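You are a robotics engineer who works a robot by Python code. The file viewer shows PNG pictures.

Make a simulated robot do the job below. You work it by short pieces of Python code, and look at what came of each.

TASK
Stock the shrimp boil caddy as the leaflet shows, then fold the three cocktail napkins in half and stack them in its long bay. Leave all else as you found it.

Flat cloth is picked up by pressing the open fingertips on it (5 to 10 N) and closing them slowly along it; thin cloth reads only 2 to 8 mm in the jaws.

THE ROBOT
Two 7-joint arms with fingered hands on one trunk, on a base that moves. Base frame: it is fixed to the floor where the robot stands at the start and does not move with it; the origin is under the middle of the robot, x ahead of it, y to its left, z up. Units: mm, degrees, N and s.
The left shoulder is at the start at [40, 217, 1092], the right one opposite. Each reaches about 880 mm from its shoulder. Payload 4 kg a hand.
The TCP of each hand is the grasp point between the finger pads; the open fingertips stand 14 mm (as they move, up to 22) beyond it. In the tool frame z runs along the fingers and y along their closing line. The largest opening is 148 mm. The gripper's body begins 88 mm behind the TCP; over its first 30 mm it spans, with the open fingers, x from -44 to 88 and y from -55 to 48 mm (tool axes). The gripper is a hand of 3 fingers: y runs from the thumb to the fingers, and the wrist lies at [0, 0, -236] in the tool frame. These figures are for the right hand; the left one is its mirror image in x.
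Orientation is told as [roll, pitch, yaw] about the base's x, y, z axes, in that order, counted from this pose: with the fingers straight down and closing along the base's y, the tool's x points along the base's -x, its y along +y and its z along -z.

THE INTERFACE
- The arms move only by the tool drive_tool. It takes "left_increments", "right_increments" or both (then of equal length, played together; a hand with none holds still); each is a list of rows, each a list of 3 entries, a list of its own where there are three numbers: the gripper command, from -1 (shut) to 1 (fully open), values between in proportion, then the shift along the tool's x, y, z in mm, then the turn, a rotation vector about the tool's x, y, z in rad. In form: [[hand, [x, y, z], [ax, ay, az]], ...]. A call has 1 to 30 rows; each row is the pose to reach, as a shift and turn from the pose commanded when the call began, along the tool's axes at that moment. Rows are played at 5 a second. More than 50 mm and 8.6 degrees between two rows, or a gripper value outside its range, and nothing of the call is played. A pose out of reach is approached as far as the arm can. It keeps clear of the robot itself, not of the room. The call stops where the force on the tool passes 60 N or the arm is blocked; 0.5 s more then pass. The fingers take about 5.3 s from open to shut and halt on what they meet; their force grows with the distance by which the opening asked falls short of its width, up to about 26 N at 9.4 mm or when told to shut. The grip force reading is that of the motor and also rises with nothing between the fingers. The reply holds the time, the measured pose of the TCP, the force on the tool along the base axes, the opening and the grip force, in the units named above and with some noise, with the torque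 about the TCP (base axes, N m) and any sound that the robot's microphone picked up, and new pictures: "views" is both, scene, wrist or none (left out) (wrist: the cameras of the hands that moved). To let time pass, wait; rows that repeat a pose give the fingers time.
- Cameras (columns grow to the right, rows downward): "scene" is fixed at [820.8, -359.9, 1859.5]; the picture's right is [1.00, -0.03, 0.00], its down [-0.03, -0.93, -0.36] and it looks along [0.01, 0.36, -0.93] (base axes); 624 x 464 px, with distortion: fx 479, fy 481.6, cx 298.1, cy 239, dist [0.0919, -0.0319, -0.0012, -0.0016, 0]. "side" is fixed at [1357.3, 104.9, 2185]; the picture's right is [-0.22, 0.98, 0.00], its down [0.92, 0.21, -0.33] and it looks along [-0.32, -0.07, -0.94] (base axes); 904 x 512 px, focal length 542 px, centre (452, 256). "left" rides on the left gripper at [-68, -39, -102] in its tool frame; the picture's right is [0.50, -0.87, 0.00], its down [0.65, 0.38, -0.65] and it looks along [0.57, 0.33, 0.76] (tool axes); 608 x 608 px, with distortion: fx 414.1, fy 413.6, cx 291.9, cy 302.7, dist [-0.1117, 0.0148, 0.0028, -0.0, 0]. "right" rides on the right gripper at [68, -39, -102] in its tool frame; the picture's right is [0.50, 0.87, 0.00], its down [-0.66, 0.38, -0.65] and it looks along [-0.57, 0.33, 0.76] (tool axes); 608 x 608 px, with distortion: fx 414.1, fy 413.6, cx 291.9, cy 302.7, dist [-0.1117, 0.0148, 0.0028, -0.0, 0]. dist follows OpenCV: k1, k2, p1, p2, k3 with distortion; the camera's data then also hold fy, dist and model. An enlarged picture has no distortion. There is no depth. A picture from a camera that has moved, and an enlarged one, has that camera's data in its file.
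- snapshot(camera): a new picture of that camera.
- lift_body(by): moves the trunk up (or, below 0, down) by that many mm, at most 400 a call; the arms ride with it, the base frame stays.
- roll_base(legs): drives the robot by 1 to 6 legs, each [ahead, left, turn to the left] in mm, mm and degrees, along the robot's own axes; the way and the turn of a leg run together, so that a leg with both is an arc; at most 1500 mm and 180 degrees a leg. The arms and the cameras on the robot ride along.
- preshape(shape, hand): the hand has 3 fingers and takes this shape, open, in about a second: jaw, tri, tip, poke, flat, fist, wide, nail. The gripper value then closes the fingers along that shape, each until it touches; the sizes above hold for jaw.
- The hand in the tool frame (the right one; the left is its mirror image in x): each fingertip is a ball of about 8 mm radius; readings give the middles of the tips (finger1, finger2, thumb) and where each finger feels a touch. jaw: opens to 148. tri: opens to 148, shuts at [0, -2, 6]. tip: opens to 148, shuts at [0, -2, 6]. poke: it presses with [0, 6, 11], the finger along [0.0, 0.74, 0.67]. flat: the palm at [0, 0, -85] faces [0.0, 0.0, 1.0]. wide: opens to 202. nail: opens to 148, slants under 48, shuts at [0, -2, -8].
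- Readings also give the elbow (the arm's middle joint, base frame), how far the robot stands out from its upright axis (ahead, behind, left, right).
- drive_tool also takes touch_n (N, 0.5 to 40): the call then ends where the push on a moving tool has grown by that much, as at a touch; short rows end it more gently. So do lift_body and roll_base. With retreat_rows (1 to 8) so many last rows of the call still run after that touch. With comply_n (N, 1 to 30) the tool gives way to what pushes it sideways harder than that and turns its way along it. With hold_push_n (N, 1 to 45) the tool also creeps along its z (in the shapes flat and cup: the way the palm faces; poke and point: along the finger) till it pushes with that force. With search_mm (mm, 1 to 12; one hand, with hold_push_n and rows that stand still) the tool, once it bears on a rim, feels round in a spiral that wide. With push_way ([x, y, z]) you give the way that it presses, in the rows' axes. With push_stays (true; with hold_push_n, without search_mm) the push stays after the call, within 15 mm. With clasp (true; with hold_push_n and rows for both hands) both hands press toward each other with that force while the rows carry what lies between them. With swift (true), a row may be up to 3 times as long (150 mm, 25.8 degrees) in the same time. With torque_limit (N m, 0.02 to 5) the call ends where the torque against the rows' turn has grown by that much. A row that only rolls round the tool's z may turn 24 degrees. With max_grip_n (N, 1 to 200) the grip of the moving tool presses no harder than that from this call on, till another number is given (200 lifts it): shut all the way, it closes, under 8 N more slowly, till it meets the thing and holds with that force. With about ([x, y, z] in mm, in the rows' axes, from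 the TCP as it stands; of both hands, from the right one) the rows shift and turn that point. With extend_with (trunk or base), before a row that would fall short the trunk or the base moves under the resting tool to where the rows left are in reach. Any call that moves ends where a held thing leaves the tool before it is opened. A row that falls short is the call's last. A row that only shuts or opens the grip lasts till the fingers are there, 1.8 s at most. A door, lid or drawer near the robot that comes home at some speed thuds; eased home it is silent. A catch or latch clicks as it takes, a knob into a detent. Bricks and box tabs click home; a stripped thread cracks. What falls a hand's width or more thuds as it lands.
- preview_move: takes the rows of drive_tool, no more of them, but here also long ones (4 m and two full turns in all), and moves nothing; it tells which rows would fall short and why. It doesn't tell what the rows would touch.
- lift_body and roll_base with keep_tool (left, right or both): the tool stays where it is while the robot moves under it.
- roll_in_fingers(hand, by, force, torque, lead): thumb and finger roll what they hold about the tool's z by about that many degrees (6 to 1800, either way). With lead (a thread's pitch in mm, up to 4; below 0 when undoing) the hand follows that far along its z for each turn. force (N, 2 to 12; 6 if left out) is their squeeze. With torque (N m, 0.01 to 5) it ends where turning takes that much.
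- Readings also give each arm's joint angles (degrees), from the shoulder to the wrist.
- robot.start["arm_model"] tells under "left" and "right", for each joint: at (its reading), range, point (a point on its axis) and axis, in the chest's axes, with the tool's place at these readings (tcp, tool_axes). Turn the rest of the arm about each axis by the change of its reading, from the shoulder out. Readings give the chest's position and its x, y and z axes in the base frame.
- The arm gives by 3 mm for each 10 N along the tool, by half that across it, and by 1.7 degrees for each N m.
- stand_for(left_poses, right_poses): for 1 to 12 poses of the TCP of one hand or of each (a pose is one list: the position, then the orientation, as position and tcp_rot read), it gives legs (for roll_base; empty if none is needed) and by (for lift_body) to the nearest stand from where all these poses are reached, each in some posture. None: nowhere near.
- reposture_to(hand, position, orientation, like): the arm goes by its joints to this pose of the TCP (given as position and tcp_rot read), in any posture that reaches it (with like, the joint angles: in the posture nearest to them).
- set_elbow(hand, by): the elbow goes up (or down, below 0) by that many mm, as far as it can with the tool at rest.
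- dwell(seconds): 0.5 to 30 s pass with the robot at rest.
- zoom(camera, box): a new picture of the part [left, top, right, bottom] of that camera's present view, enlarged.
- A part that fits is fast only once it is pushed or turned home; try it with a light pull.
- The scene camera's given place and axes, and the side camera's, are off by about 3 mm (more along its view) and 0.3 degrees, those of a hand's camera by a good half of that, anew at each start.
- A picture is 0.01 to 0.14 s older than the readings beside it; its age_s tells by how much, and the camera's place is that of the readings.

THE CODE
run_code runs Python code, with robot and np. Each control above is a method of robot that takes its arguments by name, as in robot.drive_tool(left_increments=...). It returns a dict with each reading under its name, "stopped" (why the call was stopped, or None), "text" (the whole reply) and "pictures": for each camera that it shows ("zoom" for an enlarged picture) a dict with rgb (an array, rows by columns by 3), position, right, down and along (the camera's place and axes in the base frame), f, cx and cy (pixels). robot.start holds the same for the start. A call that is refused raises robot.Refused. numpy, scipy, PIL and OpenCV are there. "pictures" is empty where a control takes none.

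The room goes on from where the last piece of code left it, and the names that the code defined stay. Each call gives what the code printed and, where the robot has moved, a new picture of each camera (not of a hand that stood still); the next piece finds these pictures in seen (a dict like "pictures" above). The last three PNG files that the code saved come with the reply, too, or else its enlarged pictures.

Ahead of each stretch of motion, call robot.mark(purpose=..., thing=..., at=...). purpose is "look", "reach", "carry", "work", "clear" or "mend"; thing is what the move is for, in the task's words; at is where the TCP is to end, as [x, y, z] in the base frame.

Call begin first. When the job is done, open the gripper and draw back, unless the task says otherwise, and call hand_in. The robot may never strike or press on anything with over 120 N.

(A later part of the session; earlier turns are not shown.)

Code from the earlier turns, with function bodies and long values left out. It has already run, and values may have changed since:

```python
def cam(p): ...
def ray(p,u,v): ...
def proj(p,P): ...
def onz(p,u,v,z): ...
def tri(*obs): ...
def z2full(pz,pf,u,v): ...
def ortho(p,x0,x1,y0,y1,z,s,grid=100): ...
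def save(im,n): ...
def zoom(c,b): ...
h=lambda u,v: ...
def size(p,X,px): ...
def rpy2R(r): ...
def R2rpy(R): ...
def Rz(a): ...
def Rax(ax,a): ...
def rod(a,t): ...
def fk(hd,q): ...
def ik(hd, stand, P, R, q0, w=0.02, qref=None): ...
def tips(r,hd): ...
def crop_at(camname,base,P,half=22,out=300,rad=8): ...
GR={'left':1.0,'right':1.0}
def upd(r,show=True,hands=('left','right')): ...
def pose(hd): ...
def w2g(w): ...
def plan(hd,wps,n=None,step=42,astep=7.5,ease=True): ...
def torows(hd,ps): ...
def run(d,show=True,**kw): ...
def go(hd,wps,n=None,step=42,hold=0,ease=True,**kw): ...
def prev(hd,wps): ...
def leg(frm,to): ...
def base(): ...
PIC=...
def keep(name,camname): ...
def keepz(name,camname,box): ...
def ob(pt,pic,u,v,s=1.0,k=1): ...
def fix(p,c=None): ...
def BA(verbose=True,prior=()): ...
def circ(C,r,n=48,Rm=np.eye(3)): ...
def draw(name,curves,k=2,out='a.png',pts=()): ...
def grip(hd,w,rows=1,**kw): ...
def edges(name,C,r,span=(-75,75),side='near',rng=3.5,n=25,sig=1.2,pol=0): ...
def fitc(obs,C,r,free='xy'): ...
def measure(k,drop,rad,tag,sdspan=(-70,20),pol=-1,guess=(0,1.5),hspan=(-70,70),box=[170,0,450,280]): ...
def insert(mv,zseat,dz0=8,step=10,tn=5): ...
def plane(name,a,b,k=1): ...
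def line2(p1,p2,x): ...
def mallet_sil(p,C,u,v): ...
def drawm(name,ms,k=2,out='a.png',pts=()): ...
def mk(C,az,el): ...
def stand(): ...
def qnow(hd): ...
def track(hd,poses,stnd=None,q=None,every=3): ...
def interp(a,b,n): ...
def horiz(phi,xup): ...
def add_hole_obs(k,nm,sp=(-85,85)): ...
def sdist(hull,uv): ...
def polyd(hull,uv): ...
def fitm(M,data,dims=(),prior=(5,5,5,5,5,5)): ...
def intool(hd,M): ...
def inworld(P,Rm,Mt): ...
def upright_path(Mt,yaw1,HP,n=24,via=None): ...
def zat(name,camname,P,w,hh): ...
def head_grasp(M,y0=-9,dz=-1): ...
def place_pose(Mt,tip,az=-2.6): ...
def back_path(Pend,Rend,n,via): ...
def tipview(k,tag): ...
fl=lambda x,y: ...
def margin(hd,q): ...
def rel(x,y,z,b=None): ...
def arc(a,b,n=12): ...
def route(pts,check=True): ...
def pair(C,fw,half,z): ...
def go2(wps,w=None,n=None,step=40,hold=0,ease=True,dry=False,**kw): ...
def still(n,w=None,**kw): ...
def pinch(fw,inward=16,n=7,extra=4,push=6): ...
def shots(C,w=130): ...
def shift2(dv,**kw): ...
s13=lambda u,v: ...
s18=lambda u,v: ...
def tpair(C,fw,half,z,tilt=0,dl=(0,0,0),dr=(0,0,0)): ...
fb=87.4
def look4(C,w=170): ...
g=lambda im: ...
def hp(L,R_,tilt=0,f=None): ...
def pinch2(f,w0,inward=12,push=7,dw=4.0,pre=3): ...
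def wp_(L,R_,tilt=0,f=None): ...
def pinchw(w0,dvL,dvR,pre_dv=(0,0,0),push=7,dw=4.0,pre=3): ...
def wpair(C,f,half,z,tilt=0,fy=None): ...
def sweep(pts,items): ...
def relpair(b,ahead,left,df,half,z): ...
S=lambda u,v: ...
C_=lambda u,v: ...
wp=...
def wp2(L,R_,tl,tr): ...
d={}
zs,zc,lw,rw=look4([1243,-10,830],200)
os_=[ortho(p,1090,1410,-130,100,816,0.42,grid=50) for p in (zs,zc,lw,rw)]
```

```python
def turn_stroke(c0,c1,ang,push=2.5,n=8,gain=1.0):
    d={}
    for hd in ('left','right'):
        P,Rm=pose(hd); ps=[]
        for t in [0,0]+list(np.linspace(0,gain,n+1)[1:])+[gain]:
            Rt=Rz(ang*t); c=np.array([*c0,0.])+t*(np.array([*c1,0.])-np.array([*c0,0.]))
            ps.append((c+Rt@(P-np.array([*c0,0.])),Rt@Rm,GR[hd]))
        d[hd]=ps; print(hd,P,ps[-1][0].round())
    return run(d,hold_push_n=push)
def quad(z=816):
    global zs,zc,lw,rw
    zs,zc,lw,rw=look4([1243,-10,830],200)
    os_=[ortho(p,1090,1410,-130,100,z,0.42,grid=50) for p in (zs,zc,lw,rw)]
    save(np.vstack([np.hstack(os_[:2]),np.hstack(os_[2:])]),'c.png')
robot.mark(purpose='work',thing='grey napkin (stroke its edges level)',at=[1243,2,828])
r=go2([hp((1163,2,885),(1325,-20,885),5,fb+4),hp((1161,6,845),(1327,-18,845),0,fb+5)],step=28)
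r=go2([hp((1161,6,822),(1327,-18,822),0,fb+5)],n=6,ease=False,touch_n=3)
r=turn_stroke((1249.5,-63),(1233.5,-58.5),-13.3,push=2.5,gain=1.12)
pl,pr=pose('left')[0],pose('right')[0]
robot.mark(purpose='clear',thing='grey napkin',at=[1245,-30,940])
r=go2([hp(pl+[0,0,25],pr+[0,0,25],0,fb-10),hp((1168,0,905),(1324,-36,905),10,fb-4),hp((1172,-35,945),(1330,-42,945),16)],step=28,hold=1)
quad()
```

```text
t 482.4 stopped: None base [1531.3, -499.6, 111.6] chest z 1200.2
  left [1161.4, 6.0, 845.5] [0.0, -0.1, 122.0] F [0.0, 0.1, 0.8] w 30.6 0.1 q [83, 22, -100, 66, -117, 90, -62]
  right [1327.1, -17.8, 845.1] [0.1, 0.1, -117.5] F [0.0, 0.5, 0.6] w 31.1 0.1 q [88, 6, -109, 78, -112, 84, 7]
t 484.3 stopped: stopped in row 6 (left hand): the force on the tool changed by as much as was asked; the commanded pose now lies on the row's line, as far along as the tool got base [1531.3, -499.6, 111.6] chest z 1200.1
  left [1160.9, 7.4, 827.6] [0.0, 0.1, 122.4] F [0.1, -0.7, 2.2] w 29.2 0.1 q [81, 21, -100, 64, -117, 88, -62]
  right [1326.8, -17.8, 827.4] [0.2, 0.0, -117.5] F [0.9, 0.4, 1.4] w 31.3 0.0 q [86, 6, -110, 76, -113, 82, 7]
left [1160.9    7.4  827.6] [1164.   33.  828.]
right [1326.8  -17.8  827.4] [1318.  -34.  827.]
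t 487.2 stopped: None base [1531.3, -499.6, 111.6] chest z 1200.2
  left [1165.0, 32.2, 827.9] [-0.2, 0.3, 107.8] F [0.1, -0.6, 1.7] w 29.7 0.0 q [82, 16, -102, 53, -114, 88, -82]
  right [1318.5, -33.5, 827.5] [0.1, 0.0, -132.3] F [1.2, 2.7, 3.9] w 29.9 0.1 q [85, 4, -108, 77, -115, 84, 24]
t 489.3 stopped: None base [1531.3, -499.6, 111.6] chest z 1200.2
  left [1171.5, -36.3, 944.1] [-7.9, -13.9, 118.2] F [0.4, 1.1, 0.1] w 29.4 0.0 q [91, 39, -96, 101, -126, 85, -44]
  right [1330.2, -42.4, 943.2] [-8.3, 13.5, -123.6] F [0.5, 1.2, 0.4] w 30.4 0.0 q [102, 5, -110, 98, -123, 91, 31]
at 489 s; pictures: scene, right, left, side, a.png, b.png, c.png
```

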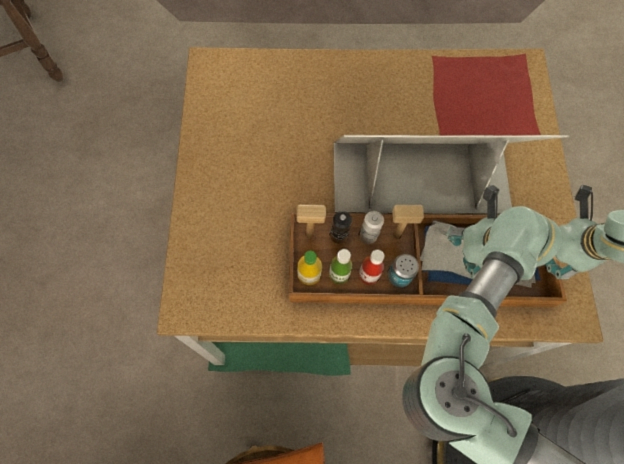

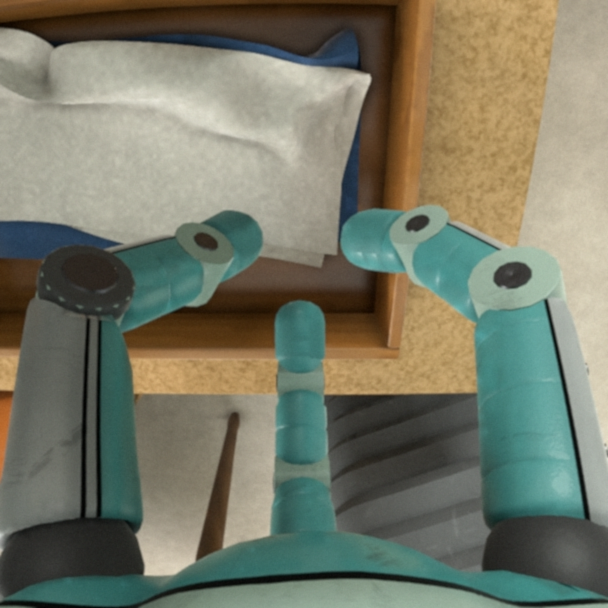

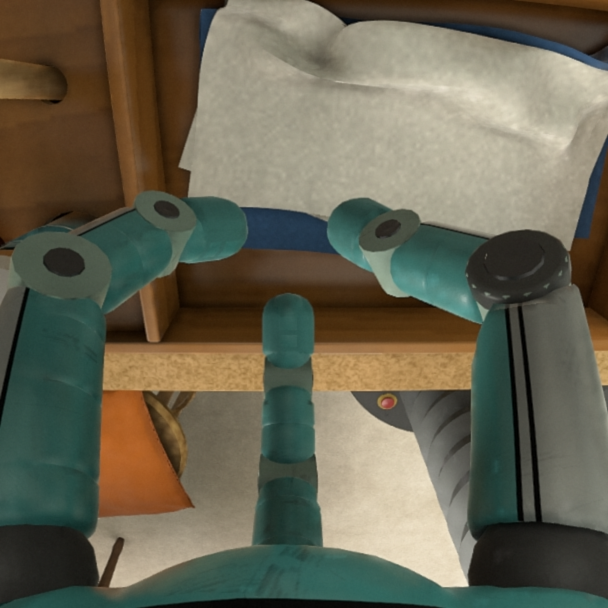

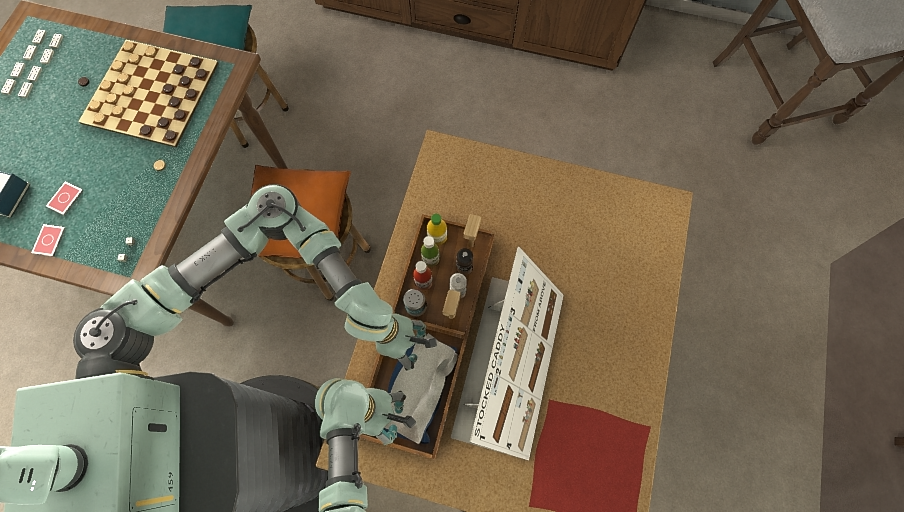

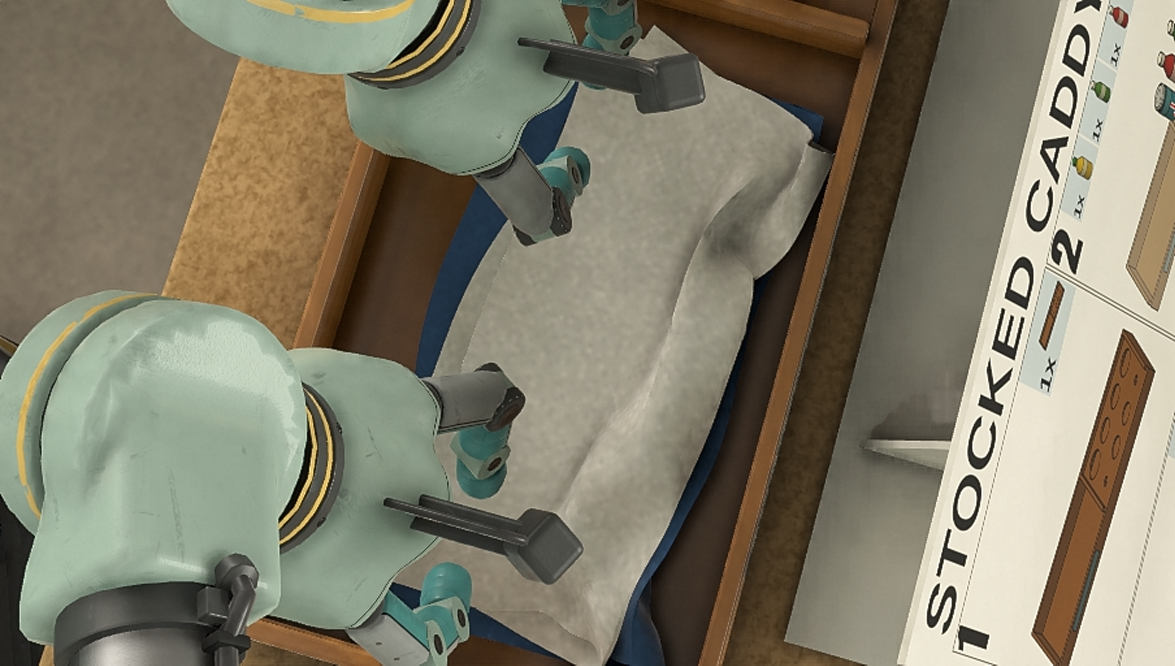

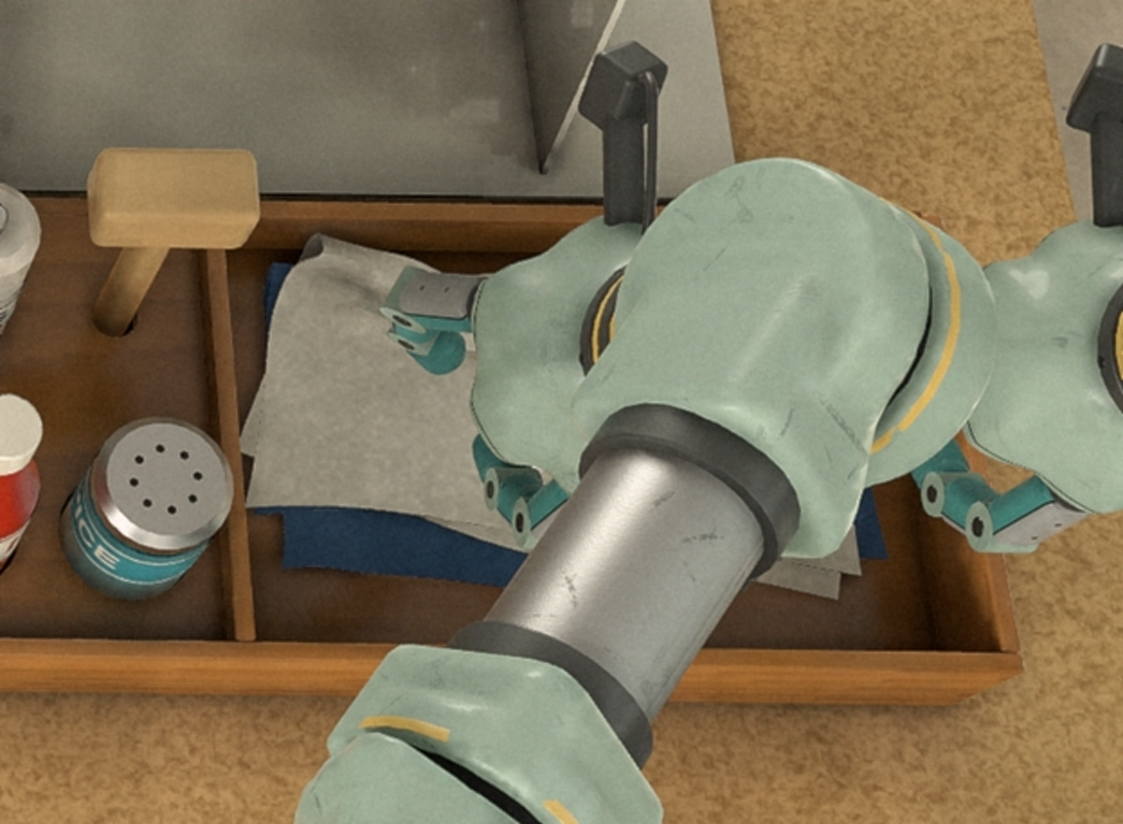

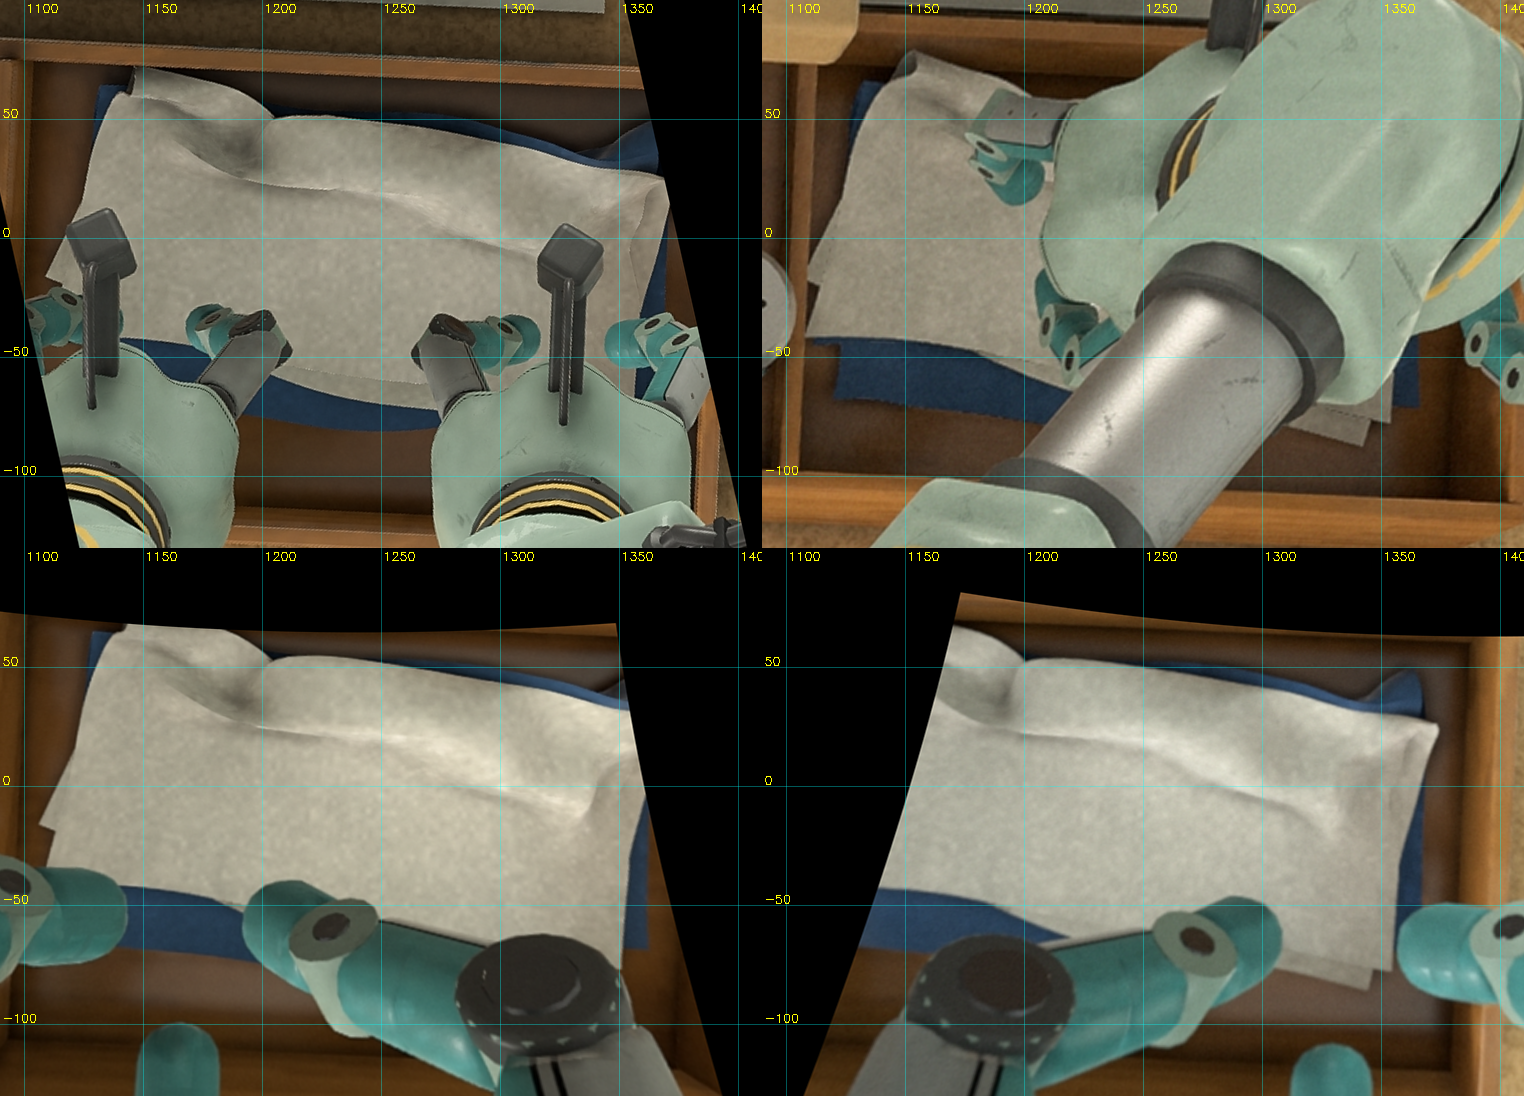

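```python
print(base(), pose('left'), pose('right'))
```

```text
[1531.3 -499.6  111.6] (array([1171.5,  -36.3,  944.1]), array([[ 0.5, -0.9,  0. ],
       [-0.9, -0.4,  0.3],
       [-0.2, -0.1, -1. ]])) (array([1330.2,  -42.4,  943.2]), array([[ 0.5,  0.8,  0. ],
       [ 0.8, -0.5,  0.3],
       [ 0.2, -0.1, -1. ]]))
at 489 s; pictures: none, as the robot has not moved
```

```python
quad(820)
```

```text
at 489 s; pictures: a.png, b.png, c.png
```

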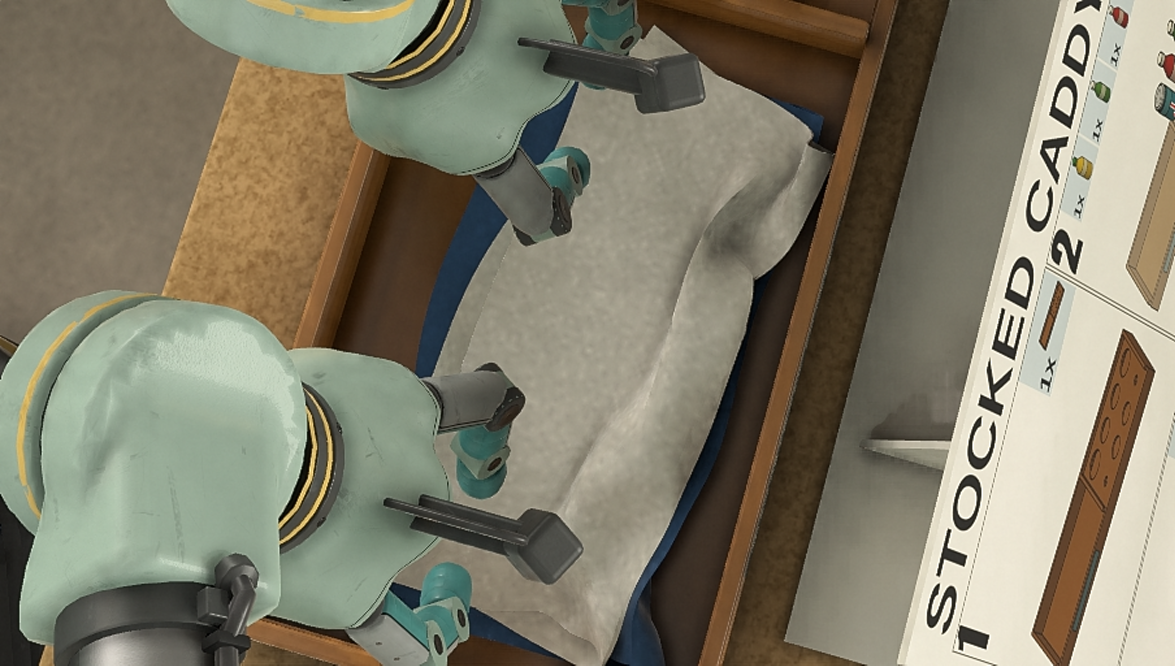

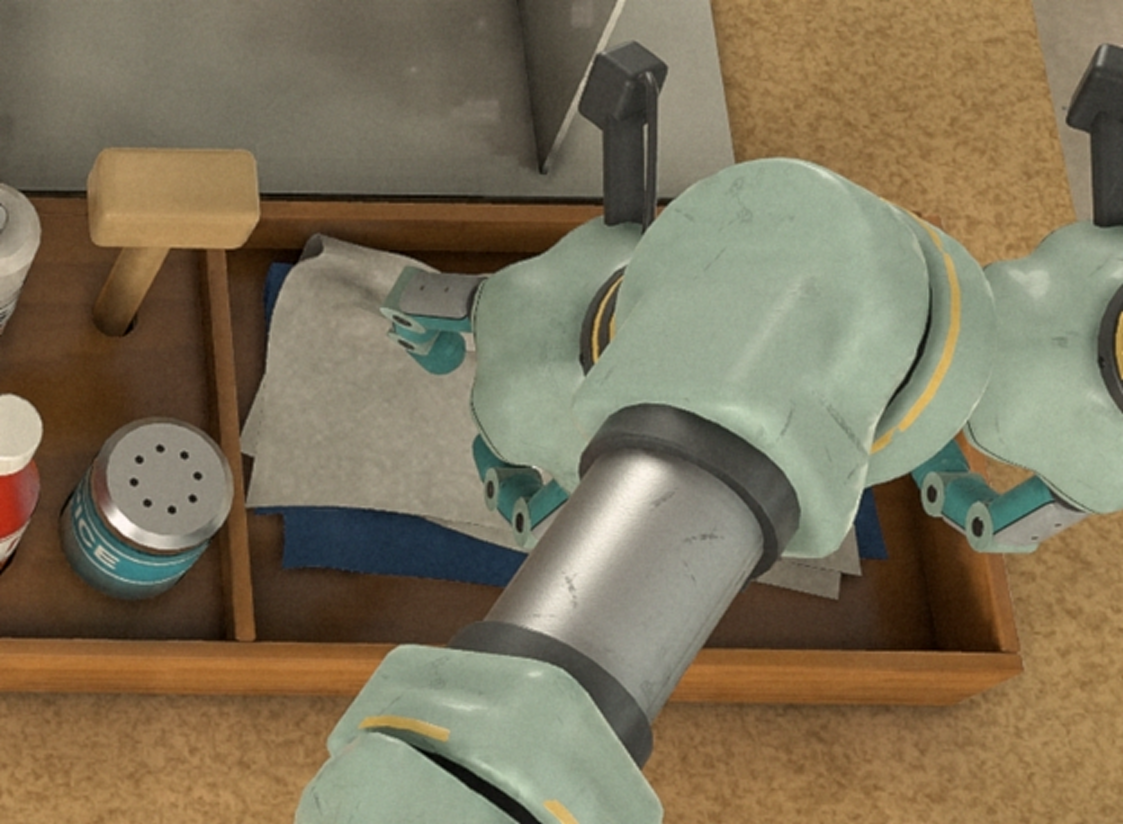

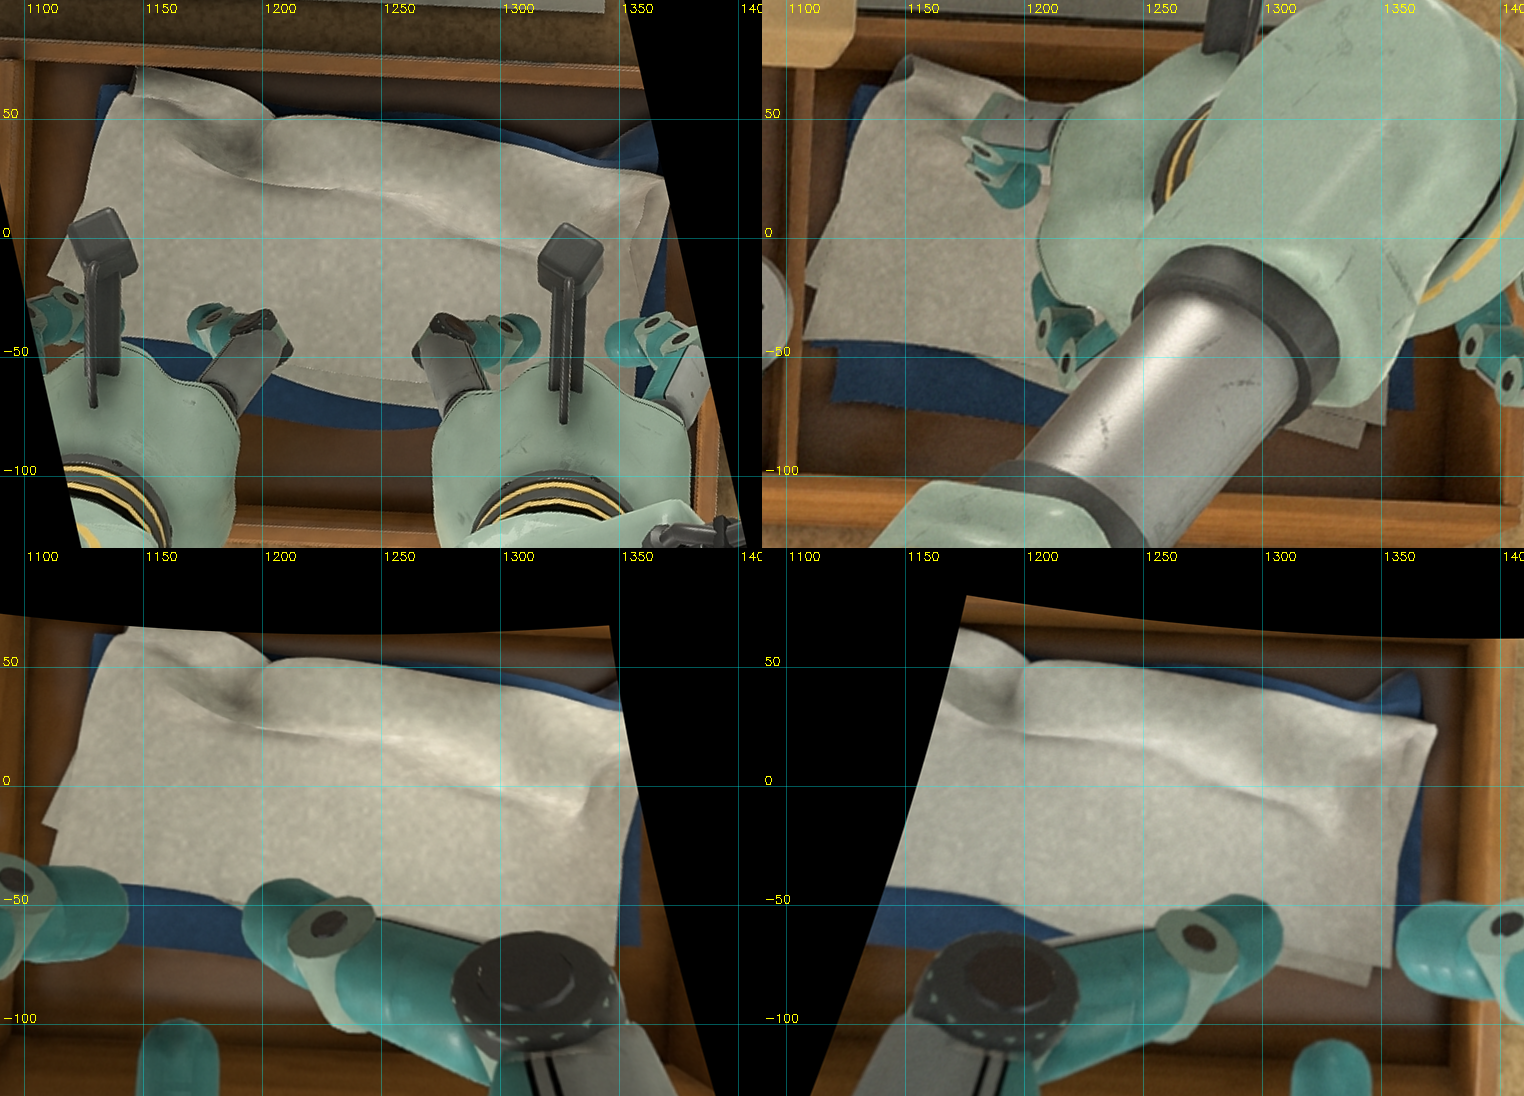

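```python
b=base()
cp=relpair(b,456,0,0,99,985)
print({k:v[0] for k,v in cp.items()})
pts=[(1850,-200,225),(1720,915,268),(1340,905,268.6)]
legs=route(pts)
d=go2([cp],w=56,dry=True)
for hd in d: print(hd,[np.round(p[0]).tolist() for p in d[hd]])
```

```text
{'left': array([1271.4, -112.1,  985. ]), 'right': array([1455.5,  -39.2,  985. ])}
leg [-297.6, -423.9, 113.4] min clearance to table 22 x range 1531.0 1854.0 y range -507.0 -200.0
leg [-993.8, -577.3, 43.0] min clearance to table 50 x range 1720.0 1901.0 y range -200.0 915.0
leg [21.3, -379.5, 0.6] min clearance to table 43 x range 1340.0 1720.0 y range 905.0 915.0
every row is in reach
left fingertips at the last pose, as now bent (base frame): [[1254.0, -97.0, 979.0], [1268.0, -135.0, 979.0], [1293.0, -104.0, 979.0]]
right fingertips at the last pose, as now bent (base frame): [[1459.0, -17.0, 980.0], [1473.0, -54.0, 980.0], [1434.0, -48.0, 980.0]]
left [[1175.0, -39.0, 946.0], [1186.0, -47.0, 950.0], [1200.0, -58.0, 956.0], [1214.0, -69.0, 962.0], [1229.0, -80.0, 967.0], [1243.0, -90.0, 973.0], [1257.0, -101.0, 979.0], [1268.0, -109.0, 984.0], [1271.0, -112.0, 985.0]]
right [[1335.0, -42.0, 945.0], [1348.0, -42.0, 949.0], [1366.0, -41.0, 955.0], [1384.0, -41.0, 961.0], [1402.0, -41.0, 967.0], [1420.0, -40.0, 973.0], [1438.0, -40.0, 979.0], [1451.0, -39.0, 984.0], [1455.0, -39.0, 985.0]]
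at 489 s; pictures: scene, side
```

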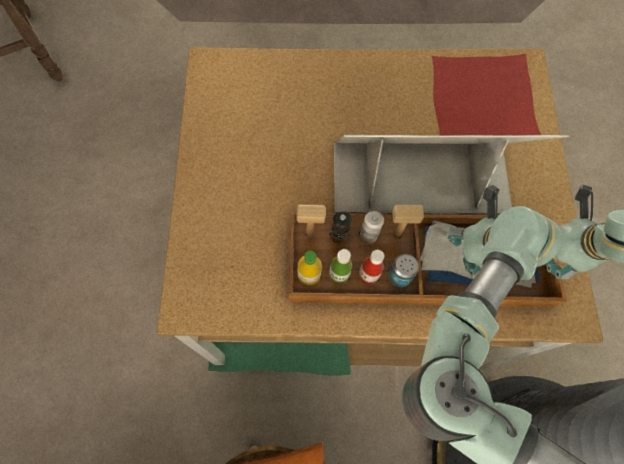

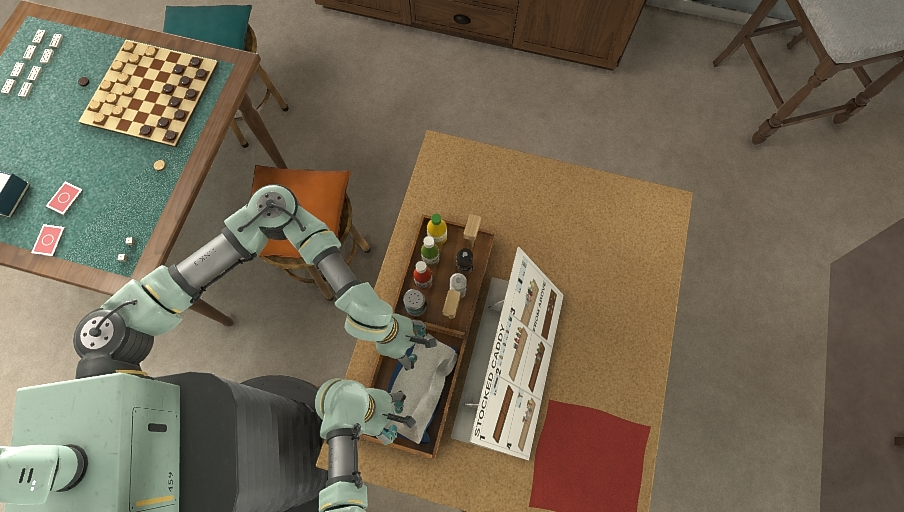

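```python
robot.mark(purpose='reach',thing='red napkin',at=[1425,432,815])
r=go2([cp],w=56)
r=robot.roll_base(legs=legs); upd(r)
print(base())
```

```text
t 492.1 stopped: None base [1531.3, -499.6, 111.6] chest z 1200.2
  left [1272.1, -111.7, 984.9] [0.0, -0.2, 111.6] F [-0.1, 0.0, -0.3] w 55.0 0.0 q [99, 29, -97, 110, -116, 102, -42]
  right [1455.6, -39.9, 986.0] [0.0, 0.1, -68.6] F [-0.1, 0.8, -0.5] w 55.7 0.1 q [110, 26, -112, 110, -103, 86, -36]
t 505.1 stopped: None base [1286.5, 887.7, -87.5] chest z 1200.2
  left [1408.4, 437.2, 984.9] [-0.2, -0.2, -87.4] F [-0.5, 0.1, 0.1] w 55.2 0.1 q [99, 29, -97, 110, -116, 102, -42]
  right [1212.3, 429.6, 986.6] [0.2, 0.1, 92.4] F [-1.0, -1.0, 0.1] w 55.7 0.0 q [110, 26, -112, 110, -102, 86, -36]
[1286.5  887.7  -87.5]
at 505 s; pictures: scene, right, left, side
```

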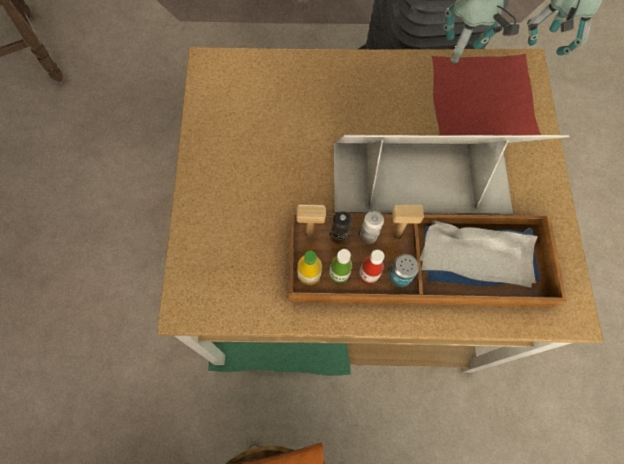

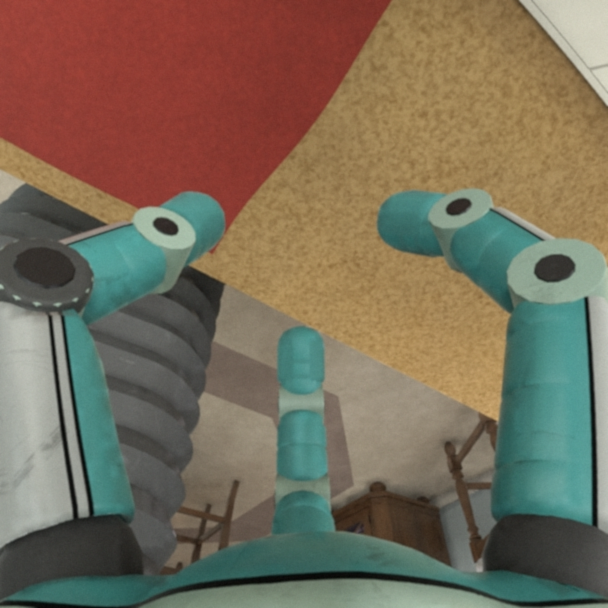

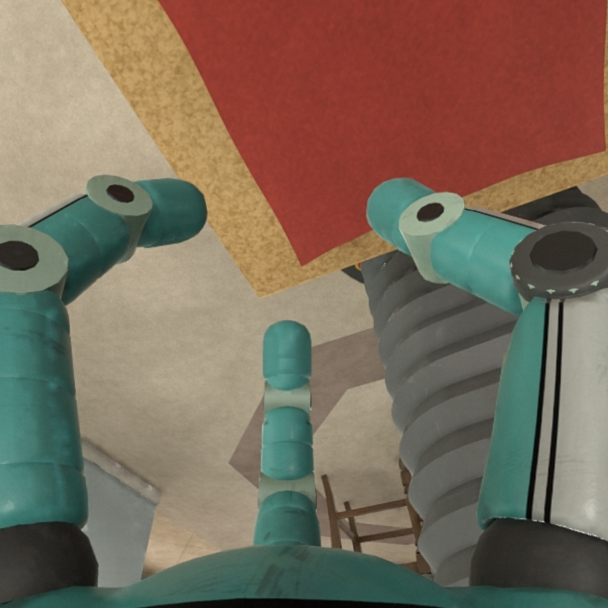

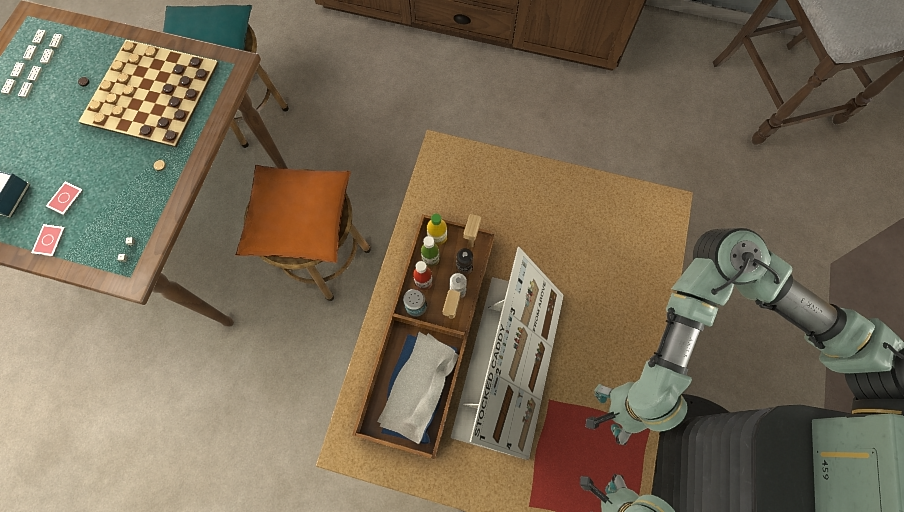

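```python
zs=fix(zat('zs','side',[1243,-10,820],170,170)) if False else None
zat('zs','side',[1243,-10,820],170,170); zat('zc','scene',[1243,-10,820],170,130)
zs,zc=fix(PIC['zs']),fix(PIC['zc'])
save(np.vstack([ortho(p,1090,1410,-130,100,820,0.36,grid=50) for p in (zs,zc)]),'a.png')
zat('zs2','side',[1330,435,800],170,170); zat('zc2','scene',[1330,435,800],150,120); keep('lw','left'); keep('rw','right')
ps=[fix(PIC[k]) for k in ('zs2','zc2','lw','rw')]
os_=[ortho(p,1170,1490,280,590,801,0.5,grid=50) for p in ps]
save(np.vstack([np.hstack(os_[:2]),np.hstack(os_[2:])]),'b.png')
```

```text
at 505 s; pictures: a.png, b.png
```

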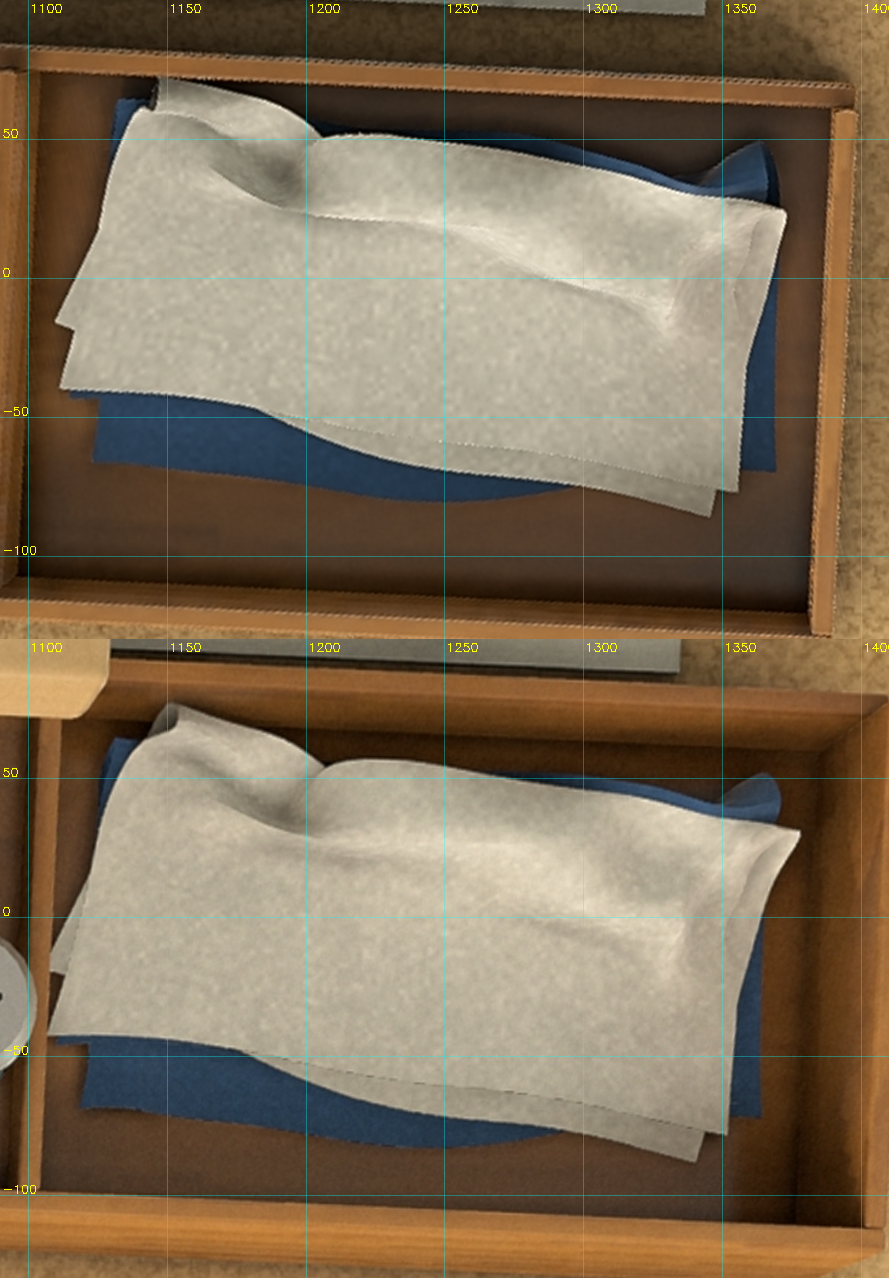

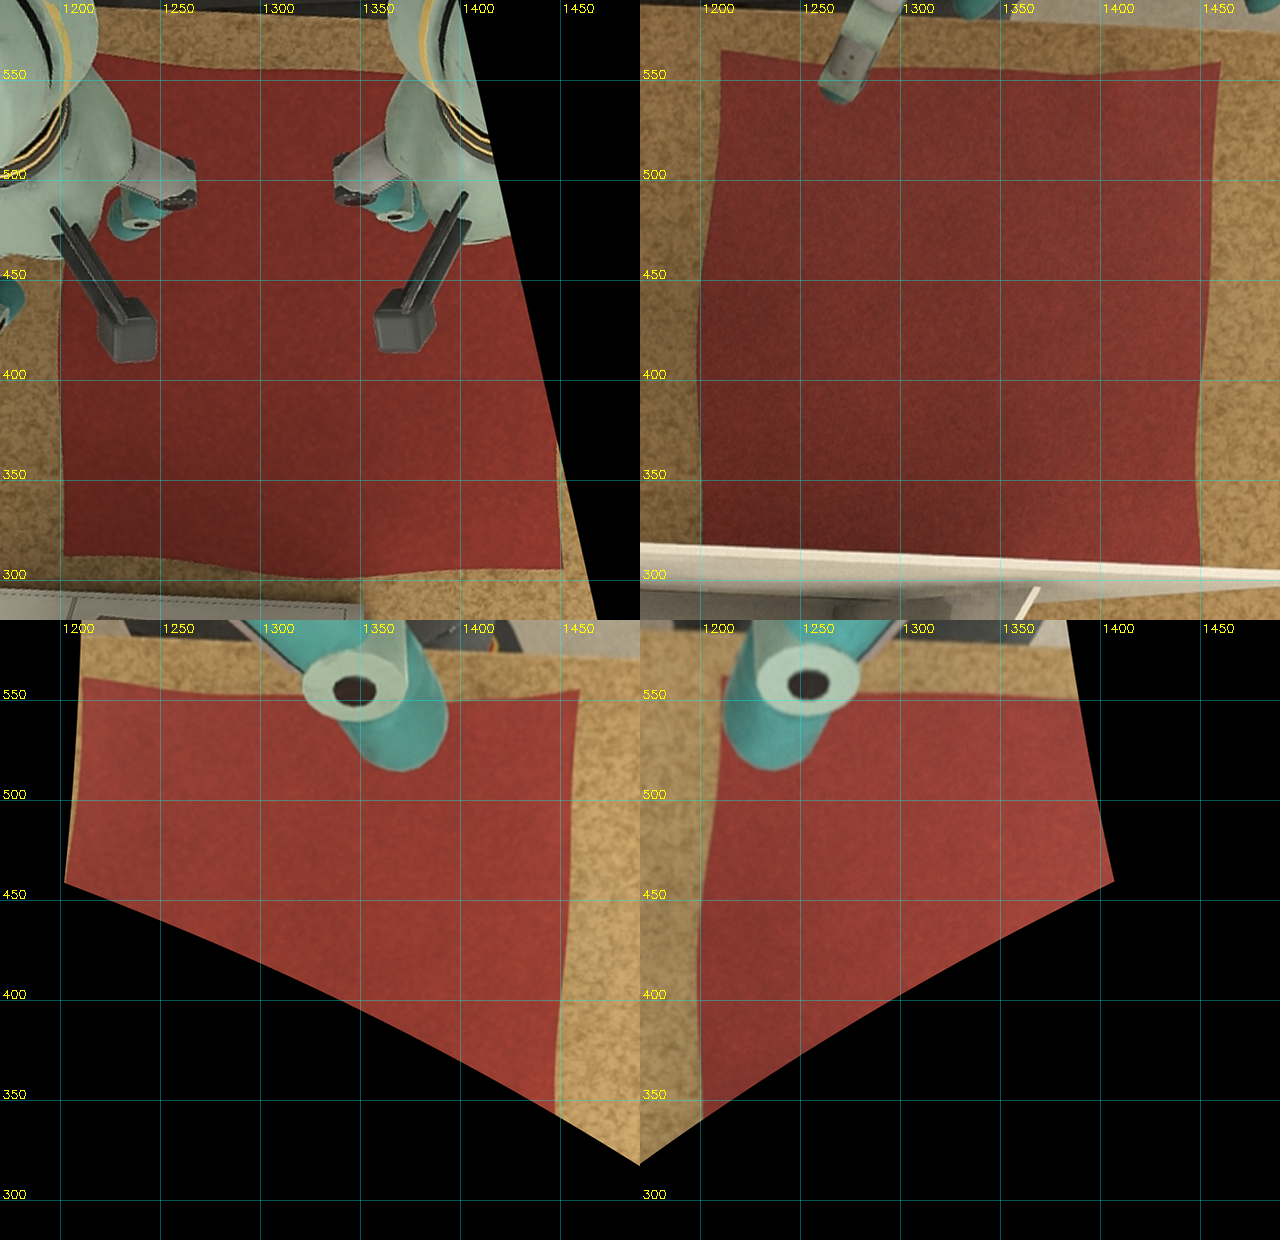

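```python
fr=-91.5
PL=np.array([1424,436.5]); PR=np.array([1227,442.0])
l=np.array([-np.sin(np.radians(fr)),np.cos(np.radians(fr)),0])
robot.mark(purpose='reach',thing='red napkin',at=[1424,436.5,815])
r=go2([wp_([*PL,826],[*PR,826],0,fr)],w=56,hold=3)
r0=r
print([k for k in r.keys()])
print(r['text'])
```

```text
t 507.6 stopped: None base [1286.4, 887.7, -87.5] chest z 1200.2
  left [1422.2, 436.2, 826.1] [0.1, -0.1, -91.5] F [0.0, -0.3, 0.6] w 55.2 0.0 q [82, 29, -105, 105, -128, 88, -41]
  right [1225.2, 441.0, 825.7] [-0.2, 0.1, 88.6] F [-0.5, -0.4, 0.5] w 55.7 0.1 q [91, 22, -118, 106, -118, 74, -21]
['stopped', 'text', 'clock', 'left_position', 'left_tcp_rot', 'left_force', 'left_mean force', 'left_wrist_torque', 'left_grip_width', 'left_gripper_force', 'left_shape', 'left_fingertips', 'left_joint angles', 'left_elbow', 'right_position', 'right_tcp_rot', 'right_force', 'right_mean force', 'right_wrist_torque', 'right_grip_width', 'right_gripper_force', 'right_shape', 'right_fingertips', 'right_joint angles', 'right_elbow', "left joints allow a turn about the tool's z of", "right joints allow a turn about the tool's z of", 'trunk travel left (down, up)', 'robot x, y, heading', 'stands out', 'chest position', 'chest axes', 'pictures']
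clock: 507.6
left_position: [1422.2, 436.2, 826.1]
left_tcp_rot: [0.1, -0.1, -91.5]
left_force: [0.0, -0.3, 0.6]
left_mean force: [-0.06, -0.3, 0.39]
left_wrist_torque: [0.05, 0.02, 0.03]
left_grip_width: 55.2
left_gripper_force: 0.0
left_shape: jaw
left_fingertips: [[-31.3, 18.3, 6.1], [31.4, 18.5, 5.7], [0.9, -36.0, 6.0]]
left_joint angles: [82.4, 29.0, -105.2, 104.9, -127.8, 87.6, -41.3]
left_elbow: [1671.0, 535.0, 1149.0]
right_position: [1225.2, 441.0, 825.7]
right_tcp_rot: [-0.2, 0.1, 88.6]
right_force: [-0.5, -0.4, 0.5]
right_mean force: [-0.98, -0.69, 0.43]
right_wrist_torque: [0.06, -0.1, -0.03]
right_grip_width: 55.7
right_gripper_force: 0.1
right_shape: jaw
right_fingertips: [[31.3, 18.7, 5.6], [-31.2, 18.2, 6.0], [0.6, -35.8, 5.9]]
right_joint angles: [91.0, 21.6, -118.0, 105.9, -118.3, 74.1, -20.6]
right_elbow: [978.0, 483.0, 1193.0]
left joints allow a turn about the tool's z of: [140.0, -240.0]
right joints allow a turn about the tool's z of: [230.0, -160.0]
trunk travel left (down, up): [-372.0, 134.0]
robot x, y, heading: [1286.4, 887.7, -87.5]
stands out: [550.0, 280.0, 440.0, 400.0]
chest position: [1286.4, 881.4, 1200.2]
chest axes: [[0.047, -0.9989, -0.0049], [0.9989, 0.047, -0.0002], [0.0004, -0.0049, 1.0]]
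at 508 s; pictures: scene, right, left, side
```

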